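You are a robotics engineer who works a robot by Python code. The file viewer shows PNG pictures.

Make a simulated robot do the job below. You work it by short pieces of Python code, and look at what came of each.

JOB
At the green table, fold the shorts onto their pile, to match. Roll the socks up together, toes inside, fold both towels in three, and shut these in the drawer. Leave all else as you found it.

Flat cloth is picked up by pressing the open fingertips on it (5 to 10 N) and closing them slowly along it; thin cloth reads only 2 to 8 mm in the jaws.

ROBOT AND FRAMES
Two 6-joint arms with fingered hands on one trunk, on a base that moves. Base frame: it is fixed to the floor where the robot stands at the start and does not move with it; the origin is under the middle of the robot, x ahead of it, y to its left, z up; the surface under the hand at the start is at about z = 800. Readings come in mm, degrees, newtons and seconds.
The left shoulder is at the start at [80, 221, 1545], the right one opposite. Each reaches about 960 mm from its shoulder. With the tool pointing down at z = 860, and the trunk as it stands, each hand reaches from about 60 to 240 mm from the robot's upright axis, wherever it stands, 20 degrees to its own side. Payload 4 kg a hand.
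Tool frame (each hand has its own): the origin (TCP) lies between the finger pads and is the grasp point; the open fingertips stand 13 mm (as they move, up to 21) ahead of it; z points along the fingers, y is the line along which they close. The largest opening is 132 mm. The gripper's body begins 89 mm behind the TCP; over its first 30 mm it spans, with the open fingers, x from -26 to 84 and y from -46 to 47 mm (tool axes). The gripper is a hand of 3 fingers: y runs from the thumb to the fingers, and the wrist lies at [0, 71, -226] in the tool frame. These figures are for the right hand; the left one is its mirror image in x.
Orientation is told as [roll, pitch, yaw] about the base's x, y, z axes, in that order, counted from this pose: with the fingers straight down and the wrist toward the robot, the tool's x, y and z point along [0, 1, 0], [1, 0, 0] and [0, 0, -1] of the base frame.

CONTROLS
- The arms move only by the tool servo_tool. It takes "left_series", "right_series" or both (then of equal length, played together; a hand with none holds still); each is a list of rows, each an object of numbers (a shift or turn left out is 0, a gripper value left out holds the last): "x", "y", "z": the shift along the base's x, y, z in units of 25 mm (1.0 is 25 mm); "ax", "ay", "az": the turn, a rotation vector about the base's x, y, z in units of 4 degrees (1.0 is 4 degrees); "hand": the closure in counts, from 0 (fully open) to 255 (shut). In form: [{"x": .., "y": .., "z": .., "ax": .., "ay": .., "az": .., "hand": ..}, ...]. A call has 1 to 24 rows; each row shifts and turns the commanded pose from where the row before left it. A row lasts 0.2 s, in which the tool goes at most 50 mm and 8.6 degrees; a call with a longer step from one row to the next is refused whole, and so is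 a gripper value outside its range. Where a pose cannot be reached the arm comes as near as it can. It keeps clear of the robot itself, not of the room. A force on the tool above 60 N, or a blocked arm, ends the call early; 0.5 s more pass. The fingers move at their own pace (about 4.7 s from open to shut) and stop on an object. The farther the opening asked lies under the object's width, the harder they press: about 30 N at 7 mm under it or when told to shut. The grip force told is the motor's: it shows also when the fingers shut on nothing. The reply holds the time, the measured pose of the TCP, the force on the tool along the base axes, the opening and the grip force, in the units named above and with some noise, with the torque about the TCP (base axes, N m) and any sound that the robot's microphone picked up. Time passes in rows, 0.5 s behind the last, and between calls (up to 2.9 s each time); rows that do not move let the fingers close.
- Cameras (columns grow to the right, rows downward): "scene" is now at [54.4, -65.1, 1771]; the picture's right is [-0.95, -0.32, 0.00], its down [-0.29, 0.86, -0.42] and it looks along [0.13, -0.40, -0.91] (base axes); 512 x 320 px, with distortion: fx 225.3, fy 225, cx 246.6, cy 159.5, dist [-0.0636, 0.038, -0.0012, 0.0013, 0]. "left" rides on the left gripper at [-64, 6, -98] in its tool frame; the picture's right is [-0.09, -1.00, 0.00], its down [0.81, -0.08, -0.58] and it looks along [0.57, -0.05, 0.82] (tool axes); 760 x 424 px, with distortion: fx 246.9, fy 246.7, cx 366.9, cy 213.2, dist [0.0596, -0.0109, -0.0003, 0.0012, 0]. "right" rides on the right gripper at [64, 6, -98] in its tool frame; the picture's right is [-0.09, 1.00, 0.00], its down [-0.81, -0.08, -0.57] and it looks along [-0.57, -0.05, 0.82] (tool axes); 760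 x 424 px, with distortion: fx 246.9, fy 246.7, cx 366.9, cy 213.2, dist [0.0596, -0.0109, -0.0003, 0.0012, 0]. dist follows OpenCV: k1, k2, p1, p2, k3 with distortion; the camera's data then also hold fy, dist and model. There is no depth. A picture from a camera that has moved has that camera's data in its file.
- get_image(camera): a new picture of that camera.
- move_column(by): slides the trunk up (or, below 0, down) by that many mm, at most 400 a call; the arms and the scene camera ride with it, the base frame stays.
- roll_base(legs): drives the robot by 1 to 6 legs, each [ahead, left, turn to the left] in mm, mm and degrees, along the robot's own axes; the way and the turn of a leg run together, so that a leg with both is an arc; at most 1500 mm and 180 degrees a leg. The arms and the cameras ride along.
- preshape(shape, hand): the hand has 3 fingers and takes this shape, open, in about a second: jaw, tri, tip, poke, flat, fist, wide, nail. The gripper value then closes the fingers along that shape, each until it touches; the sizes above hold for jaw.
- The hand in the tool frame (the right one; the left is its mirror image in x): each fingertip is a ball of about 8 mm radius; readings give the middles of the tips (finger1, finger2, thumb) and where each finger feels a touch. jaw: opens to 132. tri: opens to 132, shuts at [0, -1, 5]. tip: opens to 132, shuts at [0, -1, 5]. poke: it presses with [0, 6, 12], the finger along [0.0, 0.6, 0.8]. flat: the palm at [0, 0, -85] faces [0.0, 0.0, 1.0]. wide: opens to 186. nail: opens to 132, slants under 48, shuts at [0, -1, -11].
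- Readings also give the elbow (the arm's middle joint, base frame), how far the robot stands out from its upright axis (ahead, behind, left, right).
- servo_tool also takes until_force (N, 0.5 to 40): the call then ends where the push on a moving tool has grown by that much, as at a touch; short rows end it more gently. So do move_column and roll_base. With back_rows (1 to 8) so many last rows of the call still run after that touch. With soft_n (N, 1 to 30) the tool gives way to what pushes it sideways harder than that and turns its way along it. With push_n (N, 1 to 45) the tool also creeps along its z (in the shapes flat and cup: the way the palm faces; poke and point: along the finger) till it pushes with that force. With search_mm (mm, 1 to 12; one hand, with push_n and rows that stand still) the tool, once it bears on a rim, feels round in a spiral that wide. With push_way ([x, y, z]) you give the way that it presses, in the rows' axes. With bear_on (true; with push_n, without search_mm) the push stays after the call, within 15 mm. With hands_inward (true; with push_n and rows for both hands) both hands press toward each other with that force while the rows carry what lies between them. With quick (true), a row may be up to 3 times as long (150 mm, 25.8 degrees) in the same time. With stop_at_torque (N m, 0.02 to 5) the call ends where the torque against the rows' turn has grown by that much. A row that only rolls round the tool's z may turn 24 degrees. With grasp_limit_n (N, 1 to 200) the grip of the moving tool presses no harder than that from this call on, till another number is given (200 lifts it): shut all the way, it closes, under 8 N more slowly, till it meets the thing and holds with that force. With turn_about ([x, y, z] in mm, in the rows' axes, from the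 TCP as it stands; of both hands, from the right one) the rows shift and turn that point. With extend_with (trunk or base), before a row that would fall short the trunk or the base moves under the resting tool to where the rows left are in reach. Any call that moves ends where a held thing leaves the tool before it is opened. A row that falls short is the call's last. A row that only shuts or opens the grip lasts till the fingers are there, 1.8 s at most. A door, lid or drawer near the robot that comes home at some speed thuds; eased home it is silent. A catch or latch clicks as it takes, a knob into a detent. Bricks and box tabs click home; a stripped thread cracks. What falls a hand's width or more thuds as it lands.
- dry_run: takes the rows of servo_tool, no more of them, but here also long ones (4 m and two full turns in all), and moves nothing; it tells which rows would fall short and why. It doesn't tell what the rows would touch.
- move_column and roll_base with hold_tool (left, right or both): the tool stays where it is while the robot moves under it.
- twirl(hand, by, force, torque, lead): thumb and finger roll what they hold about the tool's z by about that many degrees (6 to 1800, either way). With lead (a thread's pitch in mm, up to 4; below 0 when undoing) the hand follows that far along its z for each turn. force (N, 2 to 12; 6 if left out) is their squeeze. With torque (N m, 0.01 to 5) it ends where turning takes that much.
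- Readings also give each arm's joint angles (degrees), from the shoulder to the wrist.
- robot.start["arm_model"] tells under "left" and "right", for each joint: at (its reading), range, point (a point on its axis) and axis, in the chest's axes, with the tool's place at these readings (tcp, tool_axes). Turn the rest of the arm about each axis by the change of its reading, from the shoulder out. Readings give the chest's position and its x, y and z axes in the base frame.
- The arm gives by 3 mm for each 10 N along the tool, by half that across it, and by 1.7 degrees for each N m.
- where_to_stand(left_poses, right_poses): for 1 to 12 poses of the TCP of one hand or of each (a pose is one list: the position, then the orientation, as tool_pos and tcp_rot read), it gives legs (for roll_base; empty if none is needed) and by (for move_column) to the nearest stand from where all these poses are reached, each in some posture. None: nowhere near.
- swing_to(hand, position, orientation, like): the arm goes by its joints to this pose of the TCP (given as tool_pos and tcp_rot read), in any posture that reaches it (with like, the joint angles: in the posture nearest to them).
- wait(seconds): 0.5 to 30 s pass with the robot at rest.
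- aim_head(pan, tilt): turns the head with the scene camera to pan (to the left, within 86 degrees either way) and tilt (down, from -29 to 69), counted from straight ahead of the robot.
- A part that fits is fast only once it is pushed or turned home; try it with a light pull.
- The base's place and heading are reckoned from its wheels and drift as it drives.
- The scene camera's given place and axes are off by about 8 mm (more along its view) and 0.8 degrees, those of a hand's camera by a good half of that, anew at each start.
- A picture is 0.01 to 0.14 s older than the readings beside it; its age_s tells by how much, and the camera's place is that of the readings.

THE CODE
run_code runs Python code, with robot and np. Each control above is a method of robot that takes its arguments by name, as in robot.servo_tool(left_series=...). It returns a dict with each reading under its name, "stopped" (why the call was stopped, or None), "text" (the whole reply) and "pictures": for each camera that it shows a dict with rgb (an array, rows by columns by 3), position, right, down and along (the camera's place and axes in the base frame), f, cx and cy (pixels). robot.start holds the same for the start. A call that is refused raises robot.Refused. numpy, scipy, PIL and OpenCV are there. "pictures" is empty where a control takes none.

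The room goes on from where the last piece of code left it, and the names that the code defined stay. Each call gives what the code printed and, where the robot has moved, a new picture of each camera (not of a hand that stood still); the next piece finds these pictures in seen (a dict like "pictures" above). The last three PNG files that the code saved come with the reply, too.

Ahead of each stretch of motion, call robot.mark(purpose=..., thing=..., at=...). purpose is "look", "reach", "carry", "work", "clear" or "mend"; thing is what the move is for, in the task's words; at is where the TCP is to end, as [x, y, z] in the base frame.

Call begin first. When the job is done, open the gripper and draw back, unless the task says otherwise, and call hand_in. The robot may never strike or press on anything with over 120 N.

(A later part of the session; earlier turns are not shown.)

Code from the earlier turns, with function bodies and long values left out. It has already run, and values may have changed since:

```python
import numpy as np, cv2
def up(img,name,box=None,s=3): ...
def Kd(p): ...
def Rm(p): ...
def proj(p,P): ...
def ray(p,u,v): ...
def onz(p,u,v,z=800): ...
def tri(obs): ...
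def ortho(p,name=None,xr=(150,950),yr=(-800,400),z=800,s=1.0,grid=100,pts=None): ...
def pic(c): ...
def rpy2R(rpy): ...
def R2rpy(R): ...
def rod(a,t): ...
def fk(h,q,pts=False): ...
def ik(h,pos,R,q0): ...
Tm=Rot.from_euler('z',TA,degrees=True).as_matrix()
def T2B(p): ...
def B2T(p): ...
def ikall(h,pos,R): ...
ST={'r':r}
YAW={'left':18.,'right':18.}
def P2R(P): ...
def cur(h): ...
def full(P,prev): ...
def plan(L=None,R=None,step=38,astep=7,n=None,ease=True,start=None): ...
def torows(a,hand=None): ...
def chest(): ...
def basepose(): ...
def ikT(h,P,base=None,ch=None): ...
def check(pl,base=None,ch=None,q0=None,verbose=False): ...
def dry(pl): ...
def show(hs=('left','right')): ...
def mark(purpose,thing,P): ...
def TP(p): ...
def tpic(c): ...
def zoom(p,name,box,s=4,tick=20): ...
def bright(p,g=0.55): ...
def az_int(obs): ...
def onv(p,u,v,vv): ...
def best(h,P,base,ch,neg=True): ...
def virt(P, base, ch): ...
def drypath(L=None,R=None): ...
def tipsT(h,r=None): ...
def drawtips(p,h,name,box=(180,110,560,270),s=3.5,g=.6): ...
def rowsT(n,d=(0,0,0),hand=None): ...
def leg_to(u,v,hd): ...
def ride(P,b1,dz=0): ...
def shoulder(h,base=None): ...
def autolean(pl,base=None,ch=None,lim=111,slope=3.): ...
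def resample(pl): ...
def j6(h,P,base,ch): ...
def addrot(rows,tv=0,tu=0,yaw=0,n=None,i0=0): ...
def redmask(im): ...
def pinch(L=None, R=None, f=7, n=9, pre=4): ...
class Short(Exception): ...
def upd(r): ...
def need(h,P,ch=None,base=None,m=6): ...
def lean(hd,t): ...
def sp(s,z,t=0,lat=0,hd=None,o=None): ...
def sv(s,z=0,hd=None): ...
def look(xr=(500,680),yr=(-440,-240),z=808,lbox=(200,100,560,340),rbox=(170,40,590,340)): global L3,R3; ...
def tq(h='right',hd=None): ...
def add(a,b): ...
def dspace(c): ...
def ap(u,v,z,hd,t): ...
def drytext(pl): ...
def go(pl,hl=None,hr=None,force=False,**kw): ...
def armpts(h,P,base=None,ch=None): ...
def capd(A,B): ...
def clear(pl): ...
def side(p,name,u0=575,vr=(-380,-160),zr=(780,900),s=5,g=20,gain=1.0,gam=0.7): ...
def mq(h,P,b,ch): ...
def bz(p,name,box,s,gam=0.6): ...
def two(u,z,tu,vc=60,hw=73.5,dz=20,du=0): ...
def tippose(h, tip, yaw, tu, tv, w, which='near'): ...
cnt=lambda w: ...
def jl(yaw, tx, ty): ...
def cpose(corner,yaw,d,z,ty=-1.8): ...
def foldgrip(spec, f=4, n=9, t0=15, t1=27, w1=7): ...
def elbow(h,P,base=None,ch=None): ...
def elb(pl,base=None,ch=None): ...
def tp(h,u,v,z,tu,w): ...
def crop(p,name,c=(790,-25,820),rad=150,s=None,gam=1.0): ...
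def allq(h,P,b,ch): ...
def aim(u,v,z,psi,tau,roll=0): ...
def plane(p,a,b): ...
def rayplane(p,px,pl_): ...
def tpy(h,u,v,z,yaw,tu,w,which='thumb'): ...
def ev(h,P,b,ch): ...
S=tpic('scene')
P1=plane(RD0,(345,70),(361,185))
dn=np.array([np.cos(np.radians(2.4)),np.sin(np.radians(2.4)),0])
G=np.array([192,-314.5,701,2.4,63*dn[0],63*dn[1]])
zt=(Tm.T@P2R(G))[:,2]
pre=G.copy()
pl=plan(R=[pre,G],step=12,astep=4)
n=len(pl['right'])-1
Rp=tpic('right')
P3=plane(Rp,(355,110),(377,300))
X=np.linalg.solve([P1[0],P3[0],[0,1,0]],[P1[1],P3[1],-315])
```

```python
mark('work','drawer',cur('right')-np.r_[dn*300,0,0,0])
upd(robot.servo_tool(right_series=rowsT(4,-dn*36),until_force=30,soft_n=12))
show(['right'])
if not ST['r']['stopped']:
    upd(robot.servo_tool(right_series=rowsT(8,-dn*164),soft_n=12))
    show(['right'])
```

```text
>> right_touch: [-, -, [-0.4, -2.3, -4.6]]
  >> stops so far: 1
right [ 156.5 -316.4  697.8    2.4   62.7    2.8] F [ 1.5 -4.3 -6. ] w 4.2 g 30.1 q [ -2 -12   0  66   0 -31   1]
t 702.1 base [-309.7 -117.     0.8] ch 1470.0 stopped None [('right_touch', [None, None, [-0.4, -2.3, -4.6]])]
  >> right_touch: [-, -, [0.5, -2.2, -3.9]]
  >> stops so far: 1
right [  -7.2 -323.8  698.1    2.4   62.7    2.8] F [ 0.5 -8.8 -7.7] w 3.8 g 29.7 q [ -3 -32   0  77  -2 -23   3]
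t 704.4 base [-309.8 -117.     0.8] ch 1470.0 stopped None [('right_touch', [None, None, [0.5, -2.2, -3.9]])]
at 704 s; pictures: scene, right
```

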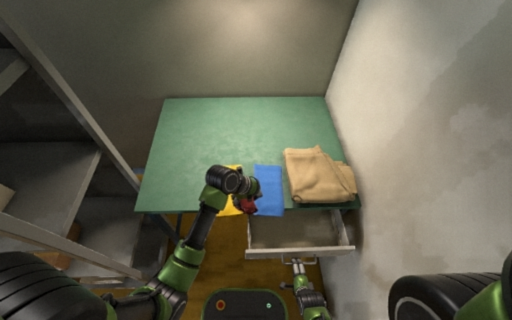

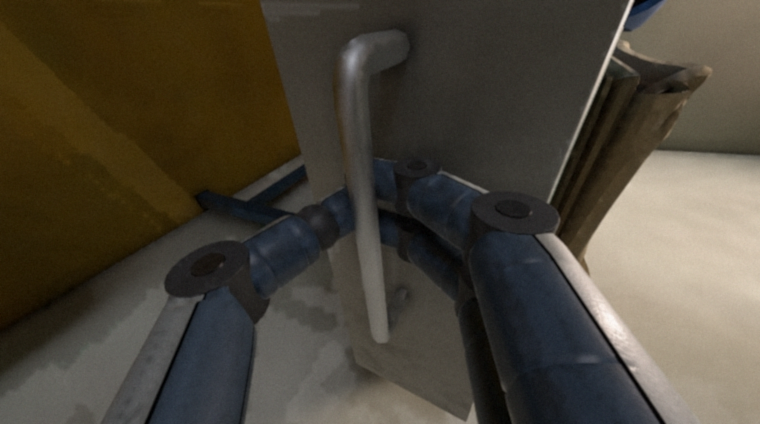

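```python
d2=np.array([np.cos(np.radians(2.9)),np.sin(np.radians(2.9)),0])
rows=rowsT(9,-d2*135);print(robot.dry_run(right_series=rows)['text'].split('\n')[0])
upd(robot.servo_tool(right_series=rows,soft_n=12,until_force=10))
show(['right'])
S=tpic('scene');bz(S,'a.png',(225,190,385,310),7,0.7)
```

```text
every row is in reach
  >> right_touch: [-, -, [0.4, -2.1, -4.1]]
  >> right hand out of reach, approached as far as the arm can: row 4 (row 4: the arm can't take that pose from this posture; short by 11.0 mm and 0.0 degrees)
  >> stops so far: 1
left [ 146.  -110.6  965.4  105.7    5.     0. ] F [-0.   0.4  0.1] w 16.3 g 0.8 q [-24   0   0 112  28 -81 131]
right [ -56.  -326.2  697.9    2.4   62.8    2.8] F [ 1.3 -5.1 -6.6] w 2.6 g 30.0 q [ -6 -37   0  78  -6 -18  10]
t 707.0 base [-309.8 -116.9    0.8] ch 1470.0 stopped None [('right_touch', [None, None, [0.4, -2.1, -4.1]])]
Traceback (most recent call last):
  File "code262", line 3, in <module>
    upd(robot.servo_tool(right_series=rows,soft_n=12,until_force=10))
    ~~~^^^^^^^^^^^^^^^^^^^^^^^^^^^^^^^^^^^^^^^^^^^^^^^^^^^^^^^^^^^^^^
  File "code54", line 9, in upd
    if bad: show();raise Short('out of reach')
                   ^^^^^^^^^^^^^^^^^^^^^^^^^^^
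Short: out of reach
at 707 s; pictures: scene, right
```

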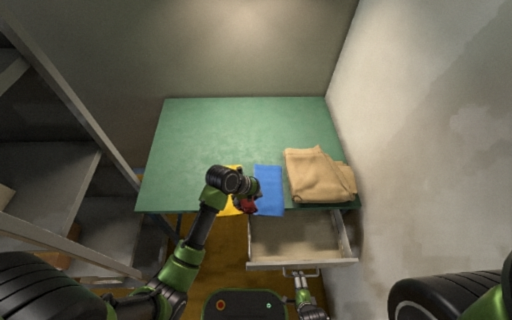

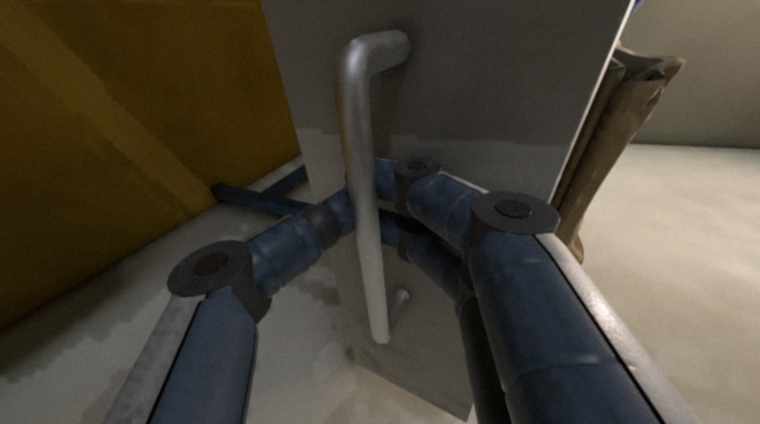

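```python
print(cur('left'),cur('right'))
```

```text
[ 1.45956481e+02 -1.10592611e+02  9.65400000e+02  1.05654488e+02
  4.97235373e+00  4.17451929e-02] [ -56.0479401  -326.21745571  697.9           2.38348058   62.8387499
    2.78425407]
at 707 s; pictures: none, as the robot has not moved
```

```python
ps=tpic('scene');pl_=tpic('left');pr=tpic('right')
bz(ps,'s.png',(0,0,512,320),2.5,0.8)
bz(pl_,'l.png',(0,0,760,424),1.6,0.8)
bz(pr,'r.png',(0,0,760,424),1.6,0.8)
for p in (ps,pl_,pr): print(np.round(p['position']),np.round(p['along'],2))
```

```text
[-198. -114. 1709.] [ 0.57  0.01 -0.82]
[ 196.  -88. 1068.] [-0.46 -0.2  -0.86]
[-144. -266.  747.] [ 0.73 -0.54 -0.42]
at 707 s; pictures: s.png, l.png, r.png
```

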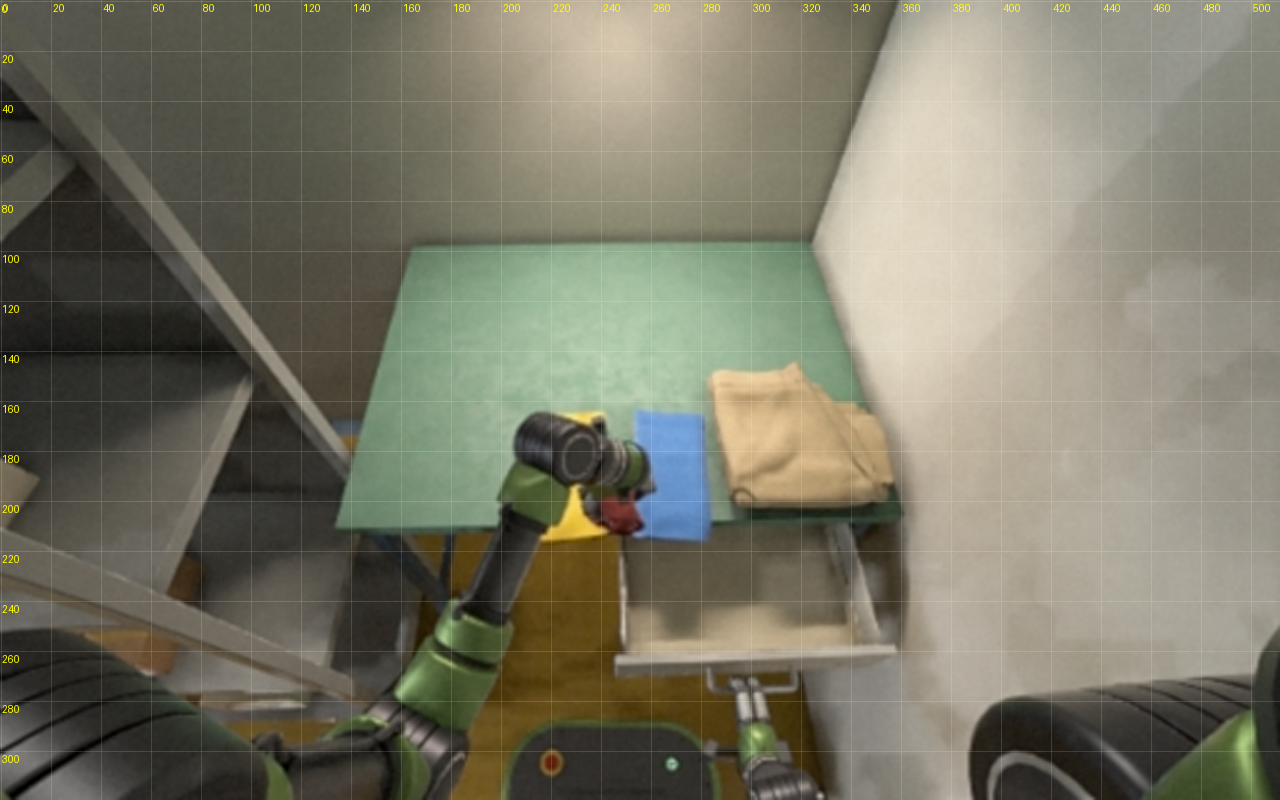

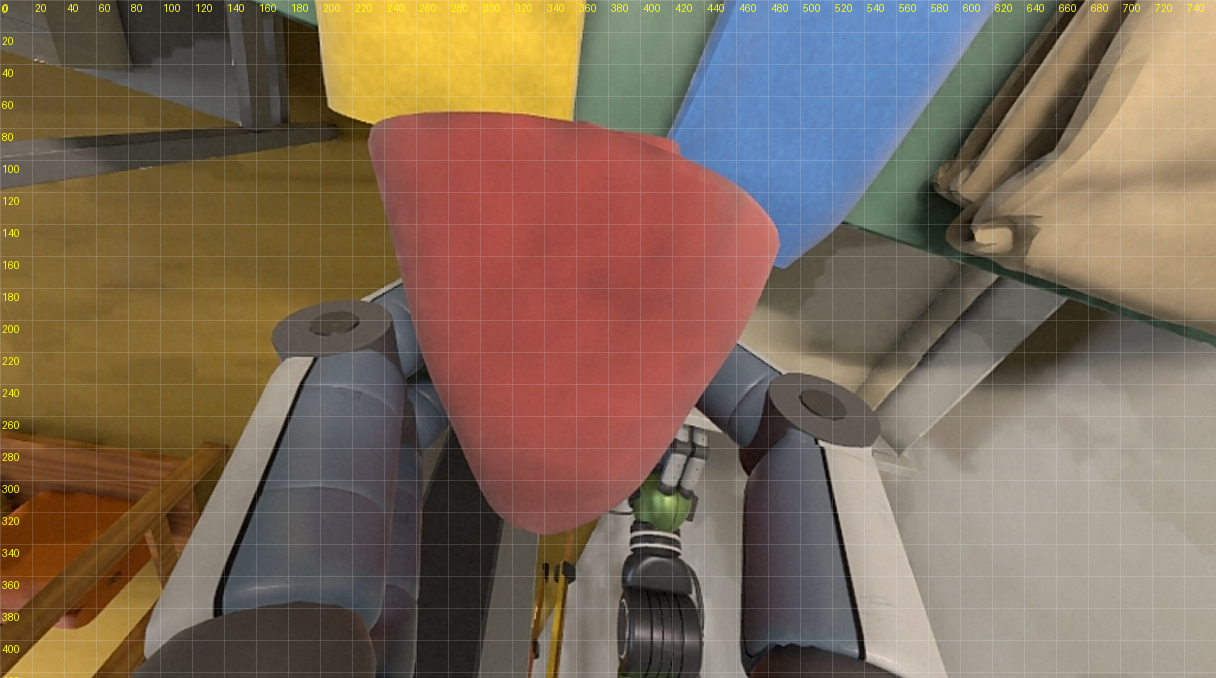

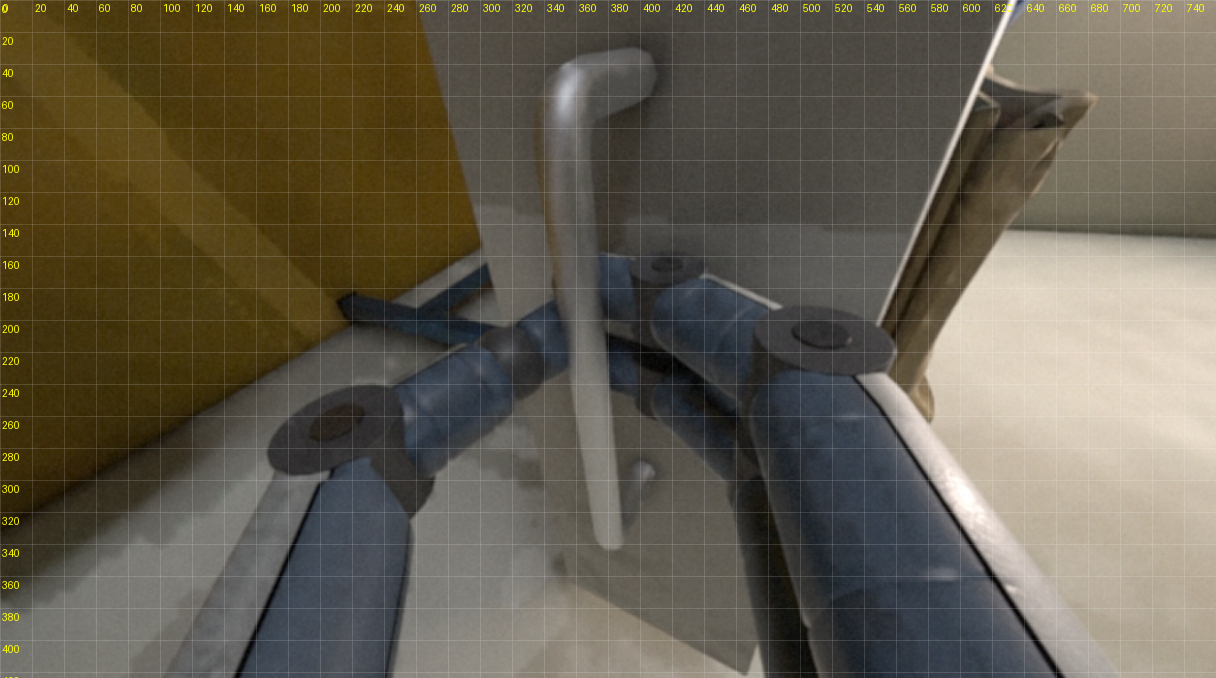

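```python
acc=np.mean([pic('scene')['rgb'].astype(float) for i in range(6)],0)
ps['rgb']=acc.astype(np.uint8)
bz(ps,'s.png',(235,195,375,290),9,0.8)
ortho(ps,'o.png',(-150,450),(-650,150),z=755,s=1.5,grid=50)
bz(pl_,'l.png',(440,120,700,320),5,0.8)
```

```text
at 707 s; pictures: s.png, o.png, l.png
```

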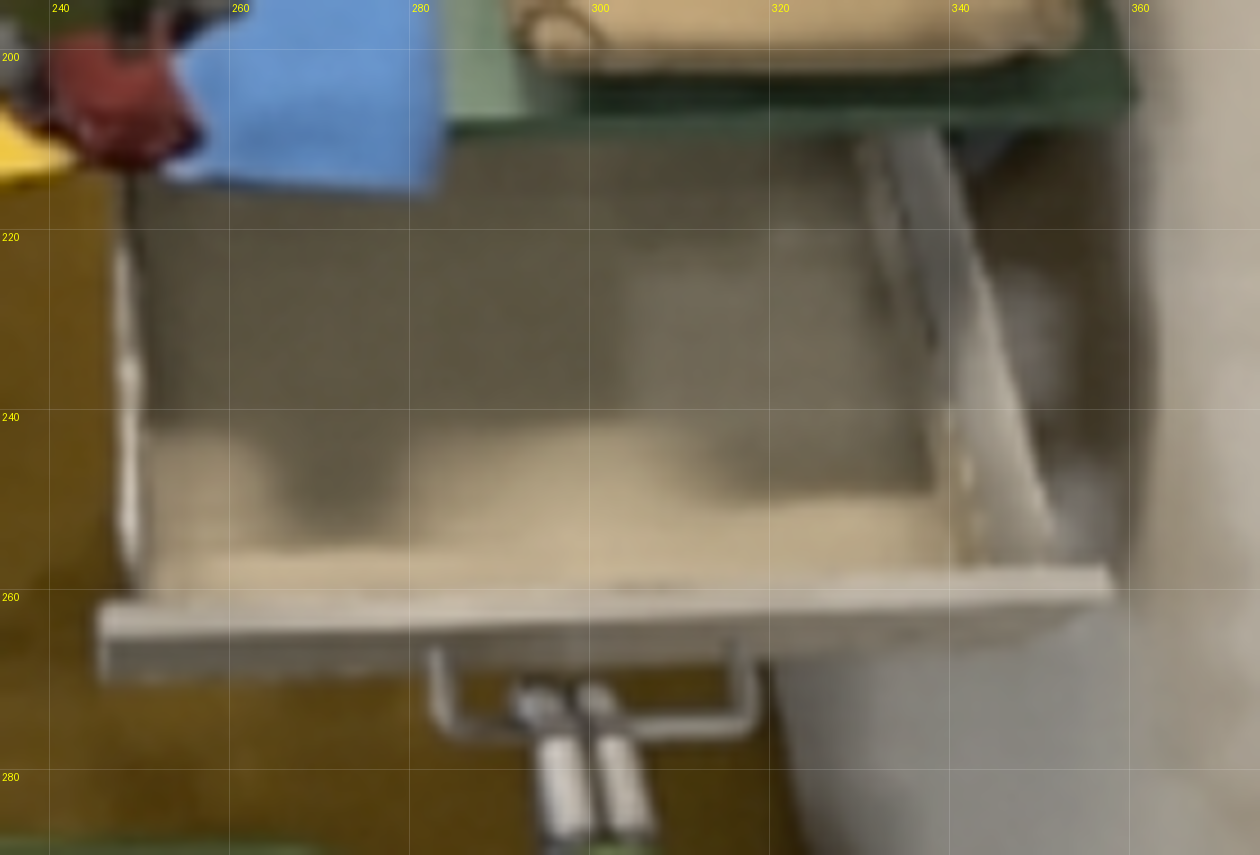

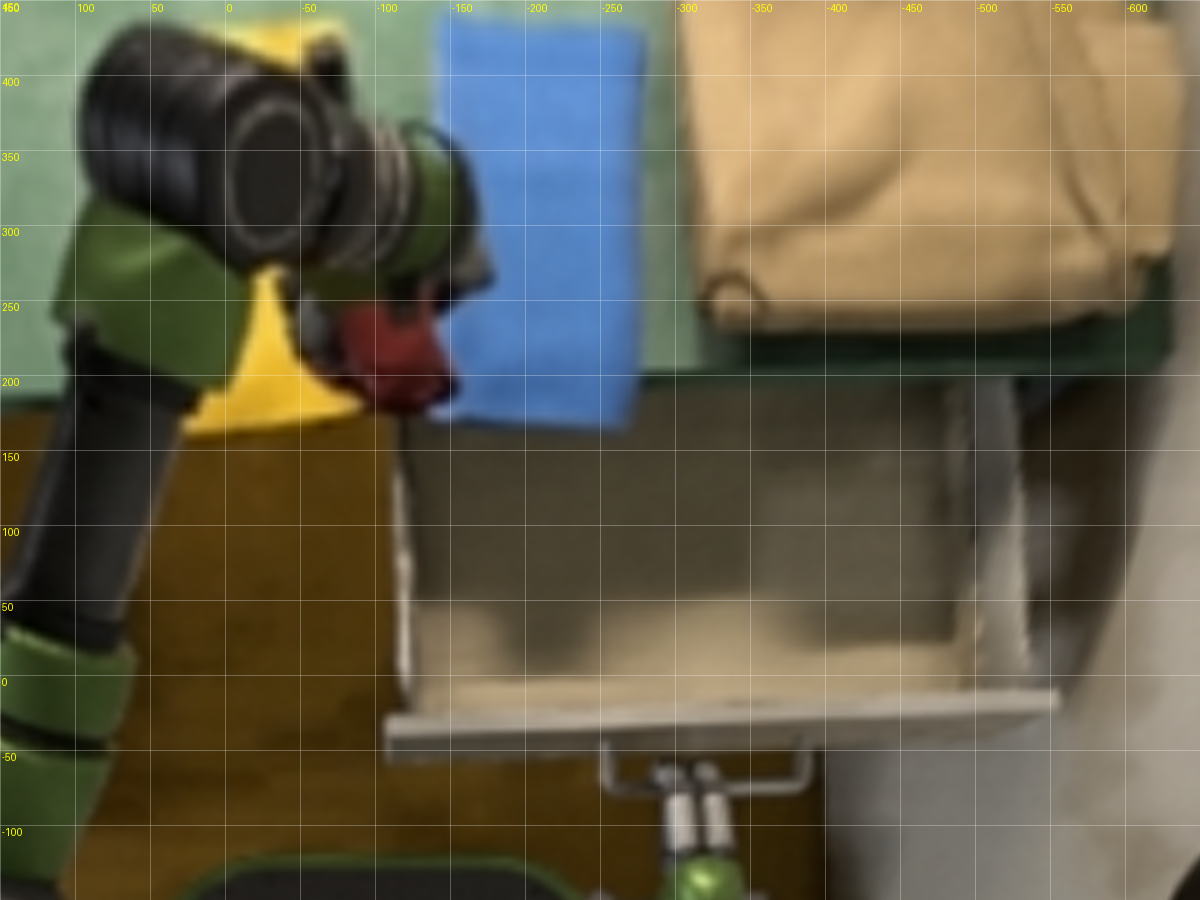

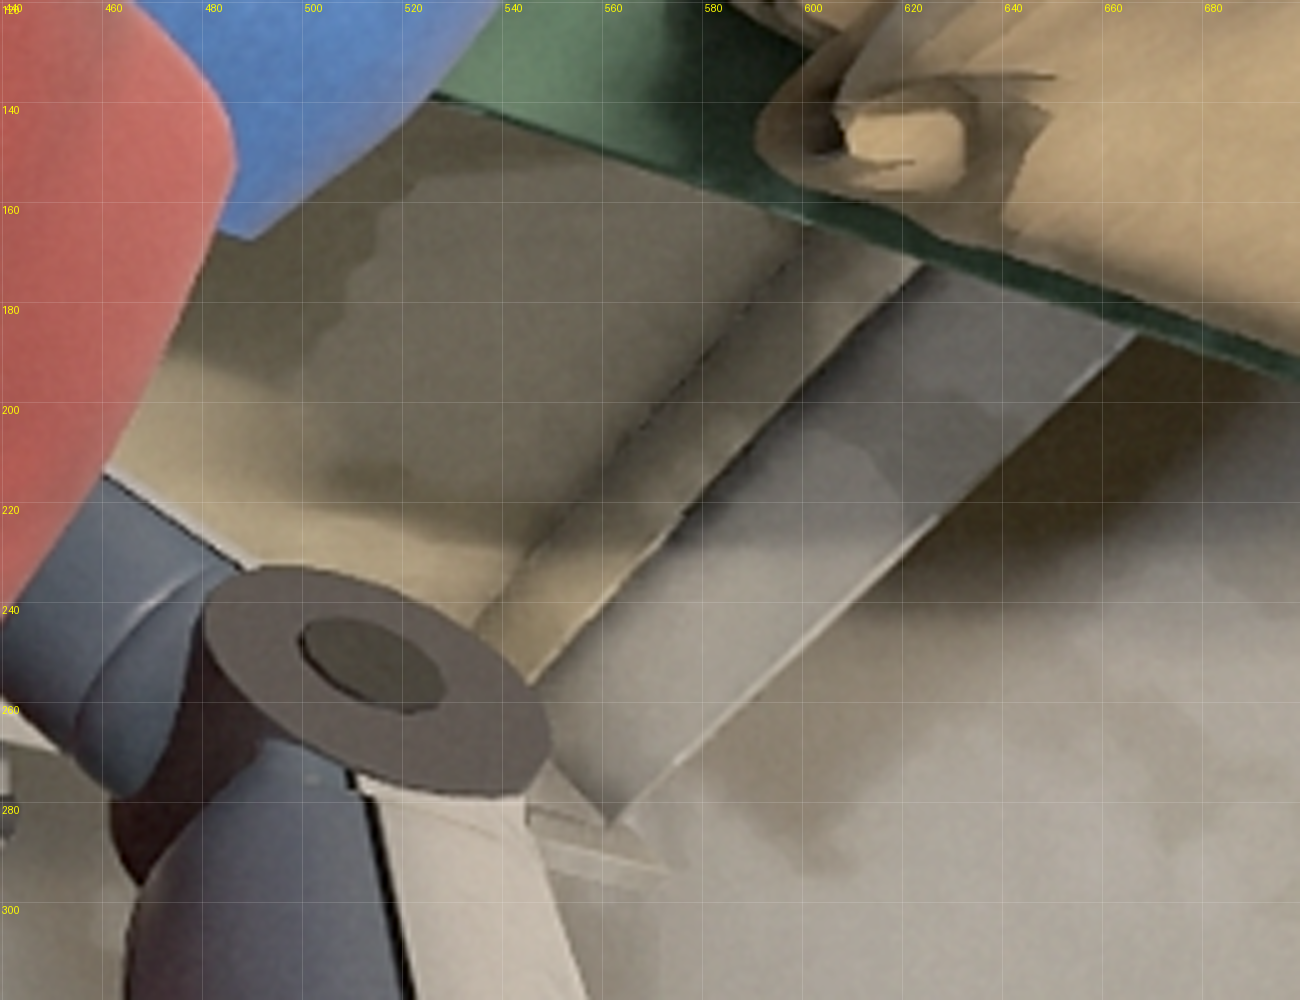

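```python
def pln(p,a,b):
    n=np.cross(ray(p,*a),ray(p,*b));n/=np.linalg.norm(n);return n,n@np.array(p['position'])
def line2(p1,a1,b1,p2,a2,b2,us=(0,180)):
    n1,c1=pln(p1,a1,b1);n2,c2=pln(p2,a2,b2)
    return [np.linalg.solve(np.array([n1,n2,[1,0,0]]),[c1,c2,u]).round(1) for u in us]
print('top',line2(ps,(338.3,210),(351,253),pl_,(666,187),(562,284)))
print('wall bottom',line2(ps,(332.5,212),(343.5,256),pl_,(624,172),(545,256)))
print('crease',line2(ps,(329.5,212),(338.5,248),pl_,(601,164),(535,243)))
for z in (740,750,760): print(z,[onz(pl_,*q,z).round() for q in ((666,187),(562,284),(573,294))],[onz(ps,*q,z).round() for q in ((248.5,222),(249,258),(245.7,262),(357.5,257.5))])
for z in (650,660,670,680): print(z,[onz(pl_,*q,z).round() for q in ((624,172),(545,256),(601,164),(535,243))])
print('edge',[onz(pl_,*q,800).round() for q in ((526,138),(600,162),(700,195))])
print('blue corner',[onz(pl_,489,167,z).round() for z in (790,795,800)],[onz(ps,283,216,z).round() for z in (790,795,800)])
```

```text
top [array([   0. , -534.7,  754.7]), array([ 180. , -518.7,  762.9])]
wall bottom [array([   0. , -519.7,  709. ]), array([ 180. , -511.3,  711.2])]
crease [array([   0. , -520.6,  675.1]), array([ 180. , -513.7,  670.4])]
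740 [array([ 205., -550.,  740.]), array([   0., -556.,  740.]), array([ -14., -593.,  740.])] [array([ 140., -117.,  740.]), array([ -11., -120.,  740.]), array([ -26., -107.,  740.]), array([  -7., -563.,  740.])]
750 [array([ 205., -536.,  750.]), array([   6., -541.,  750.]), array([  -7., -578.,  750.])] [array([ 137., -117.,  750.]), array([ -13., -120.,  750.]), array([ -28., -107.,  750.]), array([  -9., -559.,  750.])]
760 [array([ 204., -522.,  760.]), array([  12., -527.,  760.]), array([  -1., -562.,  760.])] [array([ 133., -117.,  760.]), array([ -15., -120.,  760.]), array([ -30., -107.,  760.]), array([ -11., -554.,  760.])]
650 [array([ 204., -583.,  650.]), array([   2., -590.,  650.]), array([ 202., -534.,  650.]), array([  24., -546.,  650.])]
660 [array([ 204., -571.,  660.]), array([   7., -578.,  660.]), array([ 202., -523.,  660.]), array([  28., -535.,  660.])]
670 [array([ 204., -559.,  670.]), array([  11., -566.,  670.]), array([ 202., -513.,  670.]), array([  32., -524.,  670.])]
680 [array([ 204., -548.,  680.]), array([  16., -554.,  680.]), array([ 202., -502.,  680.]), array([  36., -513.,  680.])]
edge [array([ 196., -277.,  800.]), array([ 202., -371.,  800.]), array([ 209., -512.,  800.])]
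blue corner [array([ 155., -266.,  790.]), array([ 155., -263.,  795.]), array([ 156., -260.,  800.])] [array([ 151., -264.,  790.]), array([ 149., -263.,  795.]), array([ 147., -262.,  800.])]
at 707 s; pictures: none, as the robot has not moved
```

```python
print(YAW)
b0=basepose();print(b0)
def PZ(u,v,z,psi,tau):
    return np.array([u,v,z,psi,tau*np.cos(np.radians(psi)),tau*np.sin(np.radians(psi))])
for b in (b0,b0+[-70,-3,0]):
  for ch in (1470,1400,1330):
    print('base',b.round(),ch)
    for h in ('left','right'):
        print(' ',h,'yaw-88',[ev(h,PZ(*q),b,ch) for q in ((110,-480,960,-88,45),(110,-380,800,-88,45),(110,-262,692,-88,42))],
          'grips',[ev(h,PZ(*q),b,ch) for q in ((175,-205,815,0,55),(170,-30,815,0,55),(140,-205,1040,-10,50),(140,-50,1040,-10,50))])
    print('  right +92',[ev('right',PZ(*q),b,ch) for q in ((110,-160,960,92,45),(110,-260,800,92,45),(110,-375,692,92,40))], 'roll',[ev('left',(u,-190,705,95,5,0),b,ch) for u in (-30,55)])
```

```text
{'left': np.float64(104.99999999999999), 'right': np.float64(2.4)}
[-309.77456348 -116.86834397    0.8       ]
base [-310. -117.    1.] 1470
  left yaw-88 [' 24/ 61(-90)', ' 45/ 49(-34)', ' 30/ 33(-3)'] grips [' 44/ 74(45)', ' 47/ 93(124)', '  2/116(56)', '  3/132(121)']
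  right yaw-88 ['  6/115(-336)', ' 32/ 87(-335)', ' 50/ 53(-294)'] grips [' 47/ 93(-357)', ' 44/ 76(-286)', '  1/131(-351)', '  0/114(-276)']
  right +92 ['  6/113(-334)', ' 32/ 87(-336)', ' 52/ 57(-364)'] roll [' 48/ 76(116)', ' 62/ 67(75)']
base [-310. -117.    1.] 1400
  left yaw-88 [' 13/ 71(-90)', ' 31/ 68(-17)', ' 42/ 61(33)'] grips [' 32/ 88(55)', ' 36/106(130)', ' -9/123(27)', '-10/139(99)']
  right yaw-88 [' -5/124(-338)', ' 20/101(-338)', ' 38/ 74(-312)'] grips [' 36/106(-360)', ' 32/ 90(-297)', '-12/138(-326)', '-11/121(-251)']
  right +92 [' -5/122(-330)', ' 20/100(-336)', ' 38/ 77(-350)'] roll [' 38/ 93(142)', ' 51/ 84(97)']
base [-310. -117.    1.] 1330
  left yaw-88 ['  3/ 78(-102)', ' 19/ 80(-17)', ' 29/ 78(49)'] grips [' 21/ 99(55)', ' 24/117(130)', '-21/127(-5)', '-25/144(68)']
  right yaw-88 ['-18/131(-342)', '  8/112(-336)', ' 25/ 89(-321)'] grips [' 24/118(-360)', ' 20/101(-297)', '-27/143(-294)', '-22/125(-212)']
  right +92 ['-17/128(-323)', '  8/111(-336)', ' 26/ 92(-343)'] roll [' 33/106(152)', ' 44/ 98(106)']
base [-380. -120.    1.] 1470
  left yaw-88 [' 31/ 44(-112)', ' 18/ 20(-79)', '  --  '] grips [' 48/ 63(14)', ' 47/ 84(95)', '  4/108(28)', '  3/123(90)']
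  right yaw-88 ['  7/104(-344)', ' 33/ 75(-326)', ' 26/ 28(-263)'] grips [' 47/ 83(-332)', ' 47/ 65(-255)', '  2/122(-325)', '  3/105(-254)']
  right +92 ['  8/102(-326)', ' 33/ 75(-345)', ' 34/ 37(-387)'] roll [' 60/ 69(80)', ' 52/ 55(44)']
base [-380. -120.    1.] 1400
  left yaw-88 [' 19/ 57(-109)', ' 36/ 53(-45)', ' 42/ 44(2)'] grips [' 35/ 79(27)', ' 36/ 97(97)', ' -6/114(8)', ' -9/129(75)']
  right yaw-88 [' -3/112(-345)', ' 21/ 89(-328)', ' 41/ 60(-290)'] grips [' 36/ 97(-337)', ' 35/ 80(-268)', '-10/128(-307)', ' -7/111(-236)']
  right +92 [' -3/110(-323)', ' 21/ 89(-344)', ' 40/ 63(-371)'] roll [' 50/ 86(103)', ' 59/ 75(62)']
base [-380. -120.    1.] 1330
  left yaw-88 ['  9/ 65(-115)', ' 23/ 67(-38)', ' 32/ 65(18)'] grips [' 24/ 91(27)', ' 24/108(97)', '-16/118(-19)', '-22/134(56)']
  right yaw-88 ['-15/118(-348)', '  9/100(-328)', ' 28/ 77(-300)'] grips [' 24/108(-335)', ' 23/ 92(-268)', '-23/133(-282)', '-18/115(-207)']
  right +92 ['-14/116(-317)', '  9/100(-344)', ' 27/ 80(-366)'] roll [' 43/100(111)', ' 51/ 89(69)']
at 707 s; pictures: none, as the robot has not moved
```

```python
P0=cur('right')
def zt(P): return (Tm.T@P2R(P))[:,2]
B0=P0[:3]-13*zt(P0);print(B0,dn,d2)
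def pullpose(s,tu):
    P=np.r_[0,0,0,2.4,tu,2.8*tu/62.8];P[:3]=B0-s*np.array([d2[0],d2[1],0])+13*zt(P);return P
for s,tu in ((0,62.8),(20,54),(45,46),(65,41),(80,37)):
    P=pullpose(s,tu);print(s,tu,P.round(1),ev('right',P,None,None),best('right',P,None,None))
pl=plan(R=[pullpose(14,55),pullpose(42,46),pullpose(70,39)],step=6,astep=2.5)
print(len(pl['right']));print(drytext(pl));check(pl);elb(pl)
```

```text
[ -67.60940498 -326.72972013  703.82200262] [0.99912283 0.04187565 0.        ] [0.99871936 0.05059294 0.        ]
0 62.8 [ -56.1 -326.2  697.9    2.4   62.8    2.8]  29/ 78(-309) (29, array([  8, -36,   0,  78,  12, -19, -21]))
20 54 [ -77.1 -327.3  696.2    2.4   54.     2.4]  27/ 84(-325) (27, array([  3, -39,   0,  84,   3, -31,  -7]))
45 46 [-103.2 -328.6  694.8    2.4   46.     2.1]  25/ 88(-324) (25, array([  3, -41,   0,  88,   1, -42,  -6]))
65 41 [-124.  -329.6  694.     2.4   41.     1.8]  24/ 90(-317) (24, array([  5, -42,   0,  90,   0, -48,  -7]))
80 37 [-139.7 -330.4  693.4    2.4   37.     1.6]  23/ 92(-313) (23, array([  6, -42,   0,  92,   0, -52,  -7]))
16
every row is in reach
right fingertips at the last pose, as now bent (base frame): [[-221.0, -262.0, 697.0], [-227.0, -285.0, 697.0], [-228.0, -272.0, 696.0]]
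right margins [29, 29, 28, 28, 27, 27, 27, 26, 26, 25, 25, 25, 24, 24, 24, 24] end q [  4. -42.   0.  91.  -0. -50.  -6.]
right elbow v [-309, -322, -329, -329, -328, -328, -324, -320, -320]
at 707 s; pictures: scene
```

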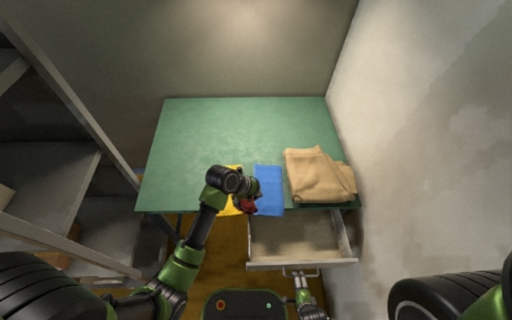

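```python
mark('work','drawer',pl['right'][-1])
r=go(pl,until_force=12)
show()
```

```text
>> right_touch: [-, -, [0.3, -1.7, -4.1]]
  >> stops so far: 1
left [ 145.8 -110.7  965.5  105.7    5.     0. ] F [-0.   0.7  0.6] w 16.3 g 0.7 q [-24   0   0 112  28 -81 131]
right [-128.7 -329.4  694.     2.6   39.4    1.8] F [ 2.3 -4.5 -6.3] w 2.2 g 29.9 q [ -5 -42   0  91   0 -50   3]
t 710.6 base [-309.7 -117.     0.8] ch 1470.3 stopped None [('right_touch', [None, None, [0.3, -1.7, -4.1]])]
at 711 s; pictures: scene, right
```

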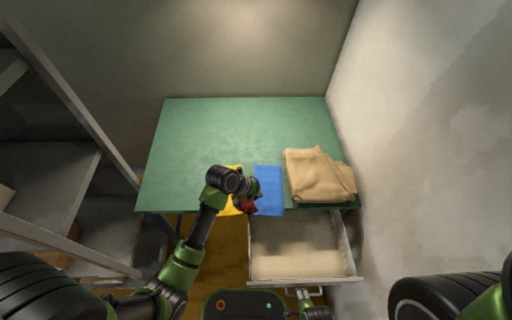

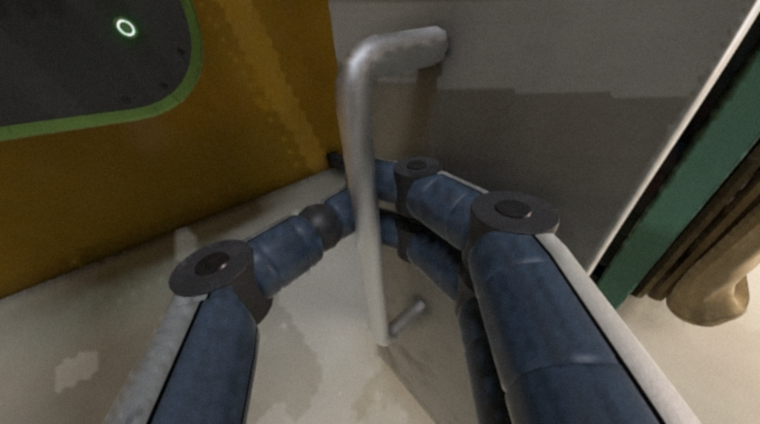

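```python
ps=tpic('scene');ps['rgb']=np.mean([pic('scene')['rgb'].astype(float) for i in range(6)],0).astype(np.uint8)
ortho(ps,'o.png',(-200,300),(-650,100),z=760,s=1.7,grid=50)
bz(ps,'s.png',(235,195,375,305),8,0.8)
L0=cur('left')
pl=plan(L=[(95,-165,935,100,5,0),(5,-240,840,93,3,0),(-22,-252,770,92.8,2,0),(-24,-253,722,92.8,2,0)],step=30)
print(len(pl['left']));print(drytext(pl));check(pl);elb(pl);clear(pl)
print(tipsT('left').round(1),ST['r']['left_touch'] if 'left_touch' in ST['r'] else None)
```

```text
15
every row is in reach
left fingertips at the last pose, as now bent (base frame): [[-84.0, -220.0, 717.0], [-107.0, -214.0, 715.0], [-105.0, -251.0, 718.0]]
left margins [34, 34, 36, 36, 38, 38, 37, 36, 36, 35, 35, 36, 38, 41, 43] end q [-56.   1.   0.  70.  31. -38. 129.]
left elbow v [90, 92, 96, 99, 98, 98, 87, 71, 71]
clearance [320, 303, 243, 192, 149, 115, 74, 64]
[[ 153.5  -91.2  960.5]
 [ 130.3  -97.7  957.9]
 [ 150.5 -128.1  962.1]] None
at 711 s; pictures: scene, o.png, s.png
```

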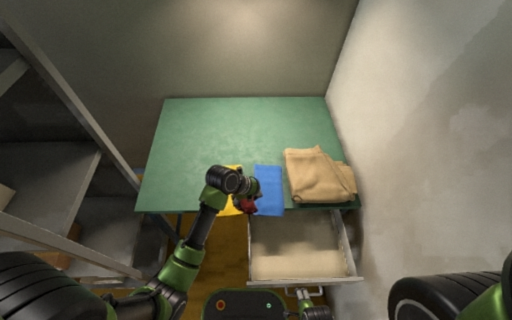

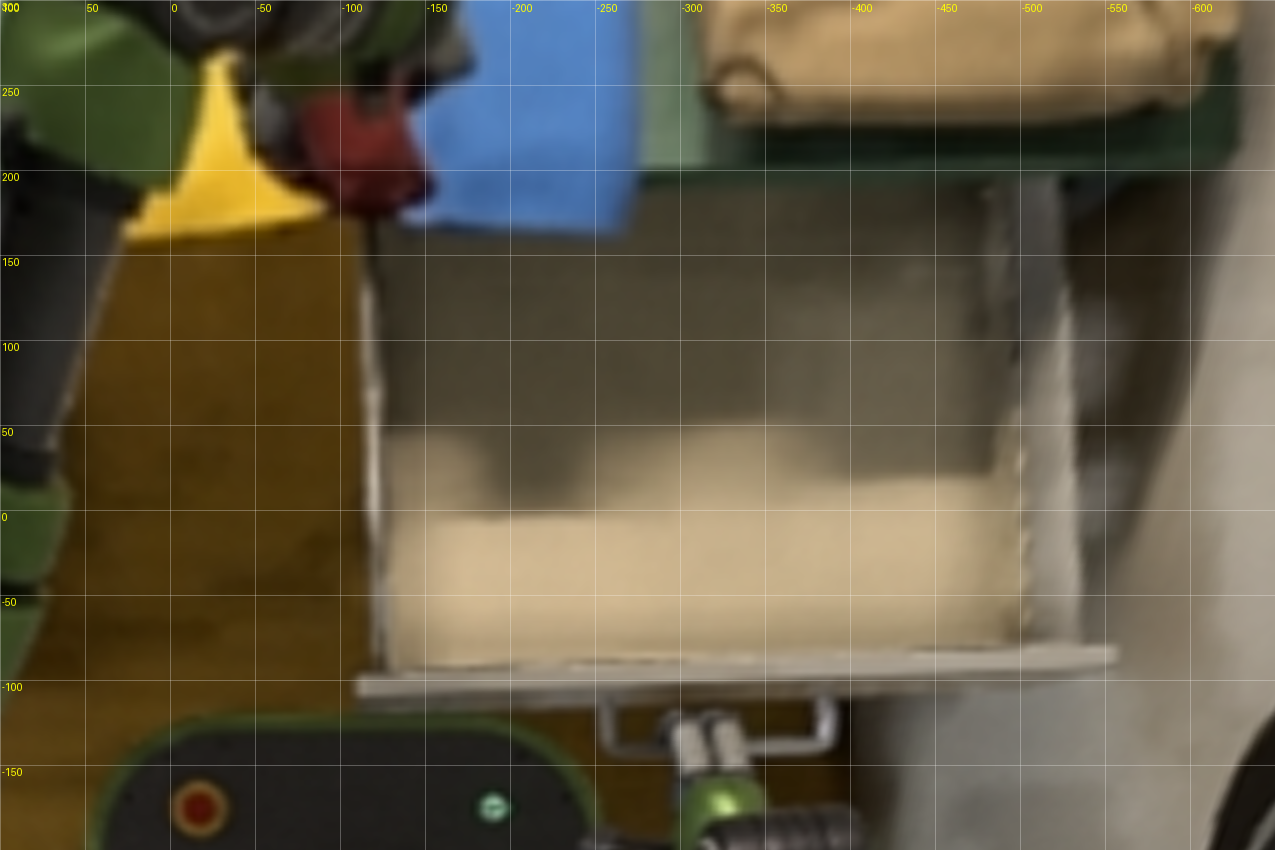

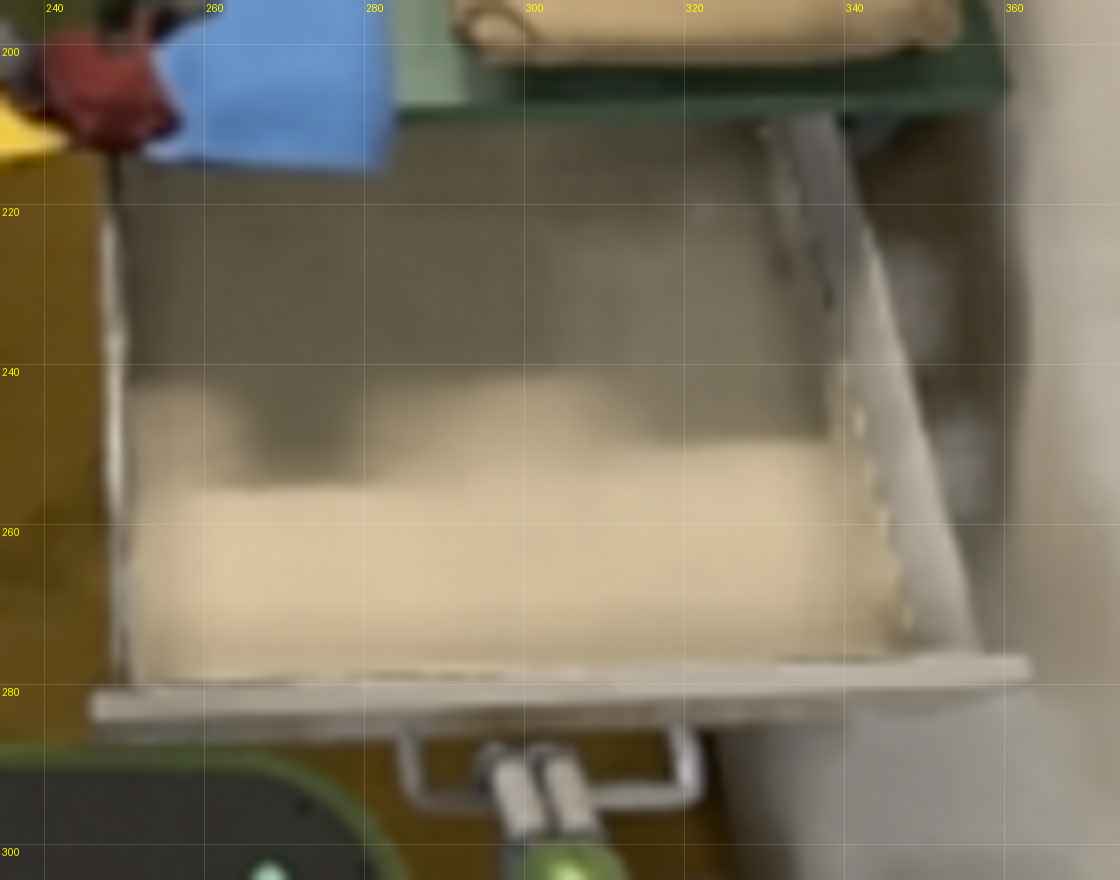

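```python
pl=plan(L=[(95,-165,935,100,5,0),(5,-235,840,93.5,3,0),(-25,-247,770,92.8,2,0),(-27,-248,716,92.8,2,0)],step=26)
mark('carry','sock roll',(-27,-248,690))
r=go(pl)
show()
```

```text
>> right_touch: [-, -, [-0.3, -2.4, -3.7]]
  >> stops so far: 1
left [-2.760e+01 -2.475e+02  7.162e+02  9.300e+01  2.300e+00 -2.000e-01] F [0.7 0.4 0.2] w 16.3 g 0.1 q [-56   0   0  70  31 -37 128]
right [-129.1 -329.6  694.     2.6   39.4    1.9] F [ 1.9 -3.3 -6.5] w 2.2 g 30.4 q [ -4 -42   0  91   0 -50   2]
t 714.7 base [-309.7 -117.     0.8] ch 1470.3 stopped None [('right_touch', [None, None, [-0.3, -2.4, -3.7]])]
at 715 s; pictures: scene, left
```

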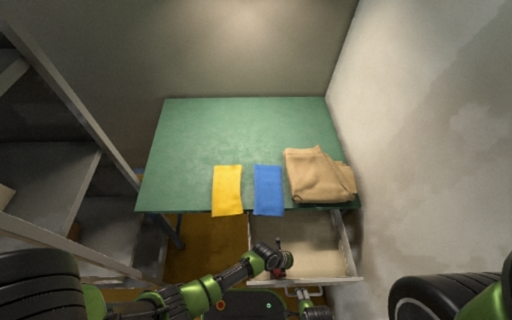

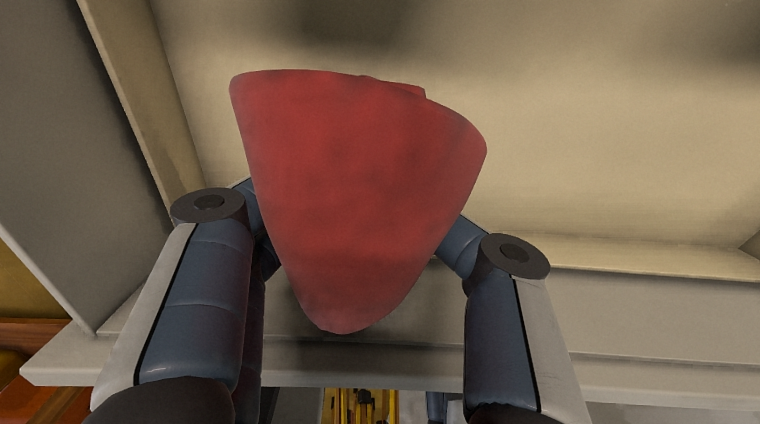

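```python
pl2=tpic('left');ps2=tpic('scene');ps2['rgb']=np.mean([pic('scene')['rgb'].astype(float) for i in range(6)],0).astype(np.uint8)
bz(pl2,'l.png',(0,0,760,424),1.8,0.7)
bz(ps2,'s.png',(200,150,375,305),6,0.8)
print(np.round(pl2['position']))
```

```text
[  31. -238.  817.]
at 715 s; pictures: l.png, s.png
```

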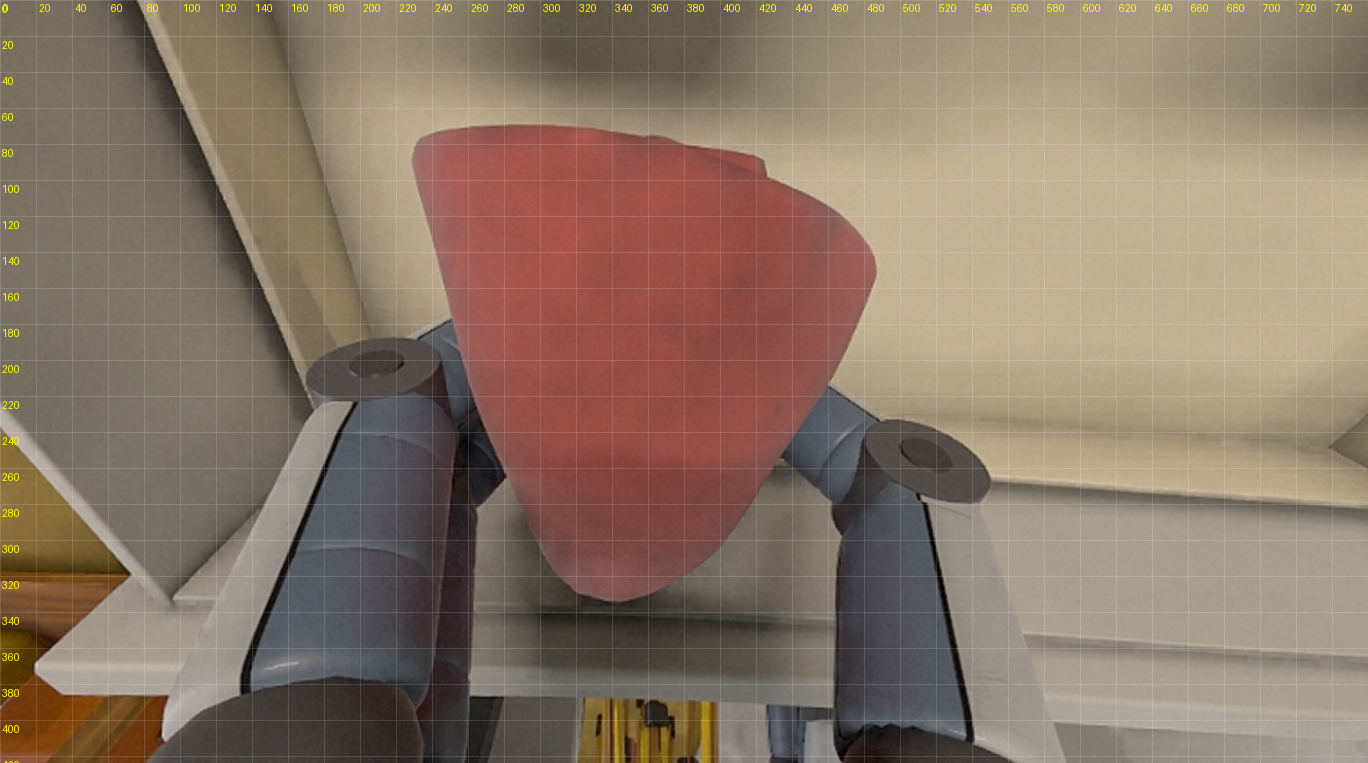

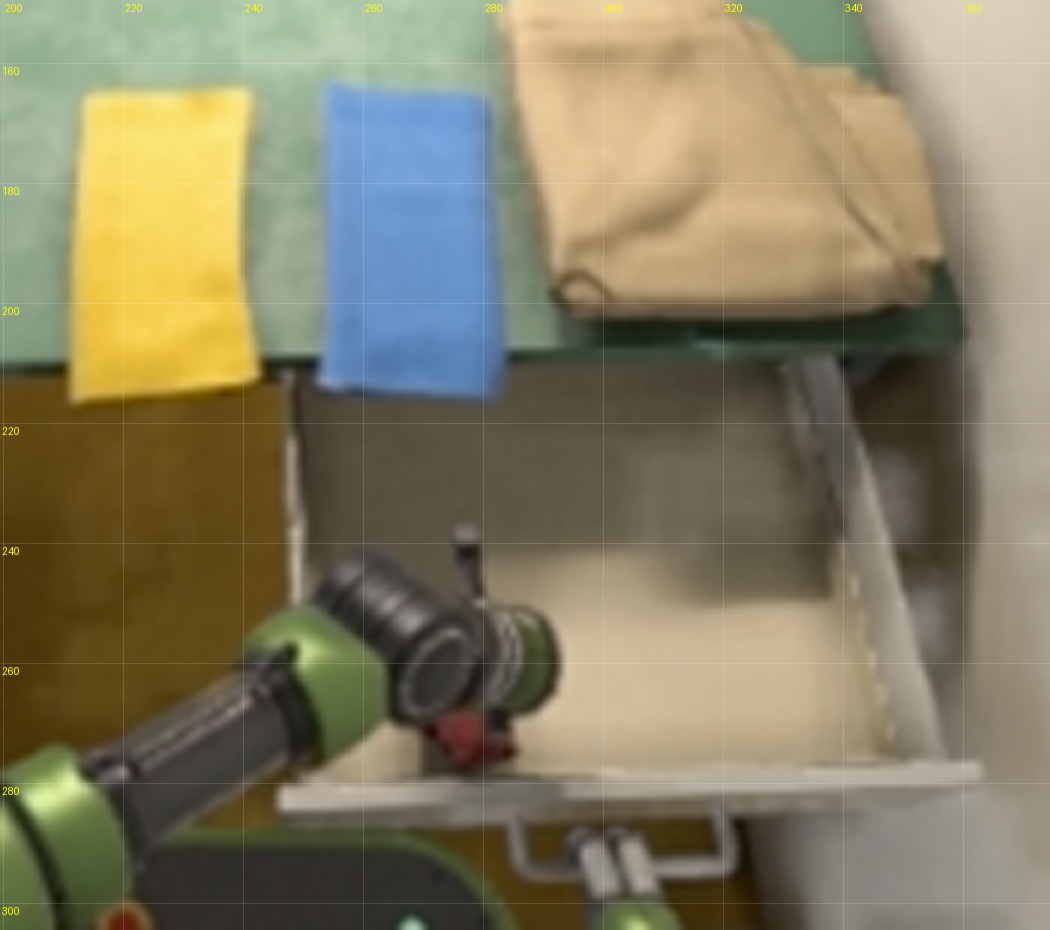

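```python
for z in (660,665,670,675,680): print(z,[onz(pl2,*q,z).round() for q in ((738,249),(500,232),(152,10),(203,180))])
for z in (690,700,710): print(z,[onz(pl2,*q,z).round() for q in ((758,282),(555,266),(80,2),(168,210))])
for z in (750,760,767): print(z,[onz(pl2,*q,z).round() for q in ((96,335),(2,228),(22,372),(36,386),(400,381),(700,359))])
print('crease from 2 hand views',line2(pl2,(738,249),(738,249.01),pl_,(601,164),(535,243)) if 0 else rayplane)
n,c=pln(pl_,(601,164),(535,243));w=ray(pl2,738,249);o=np.array(pl2['position']);print(o+w*(c-n@o)/(n@w))
n,c=pln(pl_,(624,172),(545,256));
print('sock scene',[onz(ps2,*q,730).round() for q in ((277,277),(284,274),(272,272))])
```

```text
660 [array([ -62., -544.,  660.]), array([ -72., -359.,  660.]), array([  30., -136.,  660.]), array([ -58., -140.,  660.])]
665 [array([ -59., -534.,  665.]), array([ -68., -355.,  665.]), array([  30., -139.,  665.]), array([ -55., -143.,  665.])]
670 [array([ -56., -524.,  670.]), array([ -65., -352.,  670.]), array([  30., -143.,  670.]), array([ -52., -146.,  670.])]
675 [array([ -53., -514.,  675.]), array([ -62., -348.,  675.]), array([  30., -146.,  675.]), array([ -49., -149.,  675.])]
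680 [array([ -50., -505.,  680.]), array([ -59., -344.,  680.]), array([  30., -149.,  680.]), array([ -46., -152.,  680.])]
690 [array([ -68., -525.,  690.]), array([ -74., -385.,  690.]), array([  28., -130.,  690.]), array([ -64., -135.,  690.])]
700 [array([ -60., -502.,  700.]), array([ -66., -373.,  700.]), array([  29., -139.,  700.]), array([ -56., -143.,  700.])]
710 [array([ -52., -479.,  710.]), array([ -58., -362.,  710.]), array([  29., -147.,  710.]), array([ -49., -151.,  710.])]
750 [array([ -90., -138.,  750.]), array([ -33., -134.,  750.]), array([-124.,  -93.,  750.]), array([-139.,  -93.,  750.]), array([-118., -278.,  750.]), array([ -71., -411.,  750.])]
760 [array([ -71., -153.,  760.]), array([ -23., -150.,  760.]), array([-101., -115.,  760.]), array([-113., -114.,  760.]), array([ -95., -272.,  760.]), array([ -55., -385.,  760.])]
767 [array([ -59., -163.,  767.]), array([ -16., -160.,  767.]), array([ -85., -130.,  767.]), array([ -95., -130.,  767.]), array([ -80., -268.,  767.]), array([ -45., -367.,  767.])]
crease from 2 hand views <function rayplane at 0x7fd9defd56c0>
[ -59.49528314 -536.95794602  663.43568307]
sock scene [array([ -79., -231.,  730.]), array([ -68., -260.,  730.]), array([ -61., -212.,  730.])]
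at 715 s; pictures: none, as the robot has not moved
```

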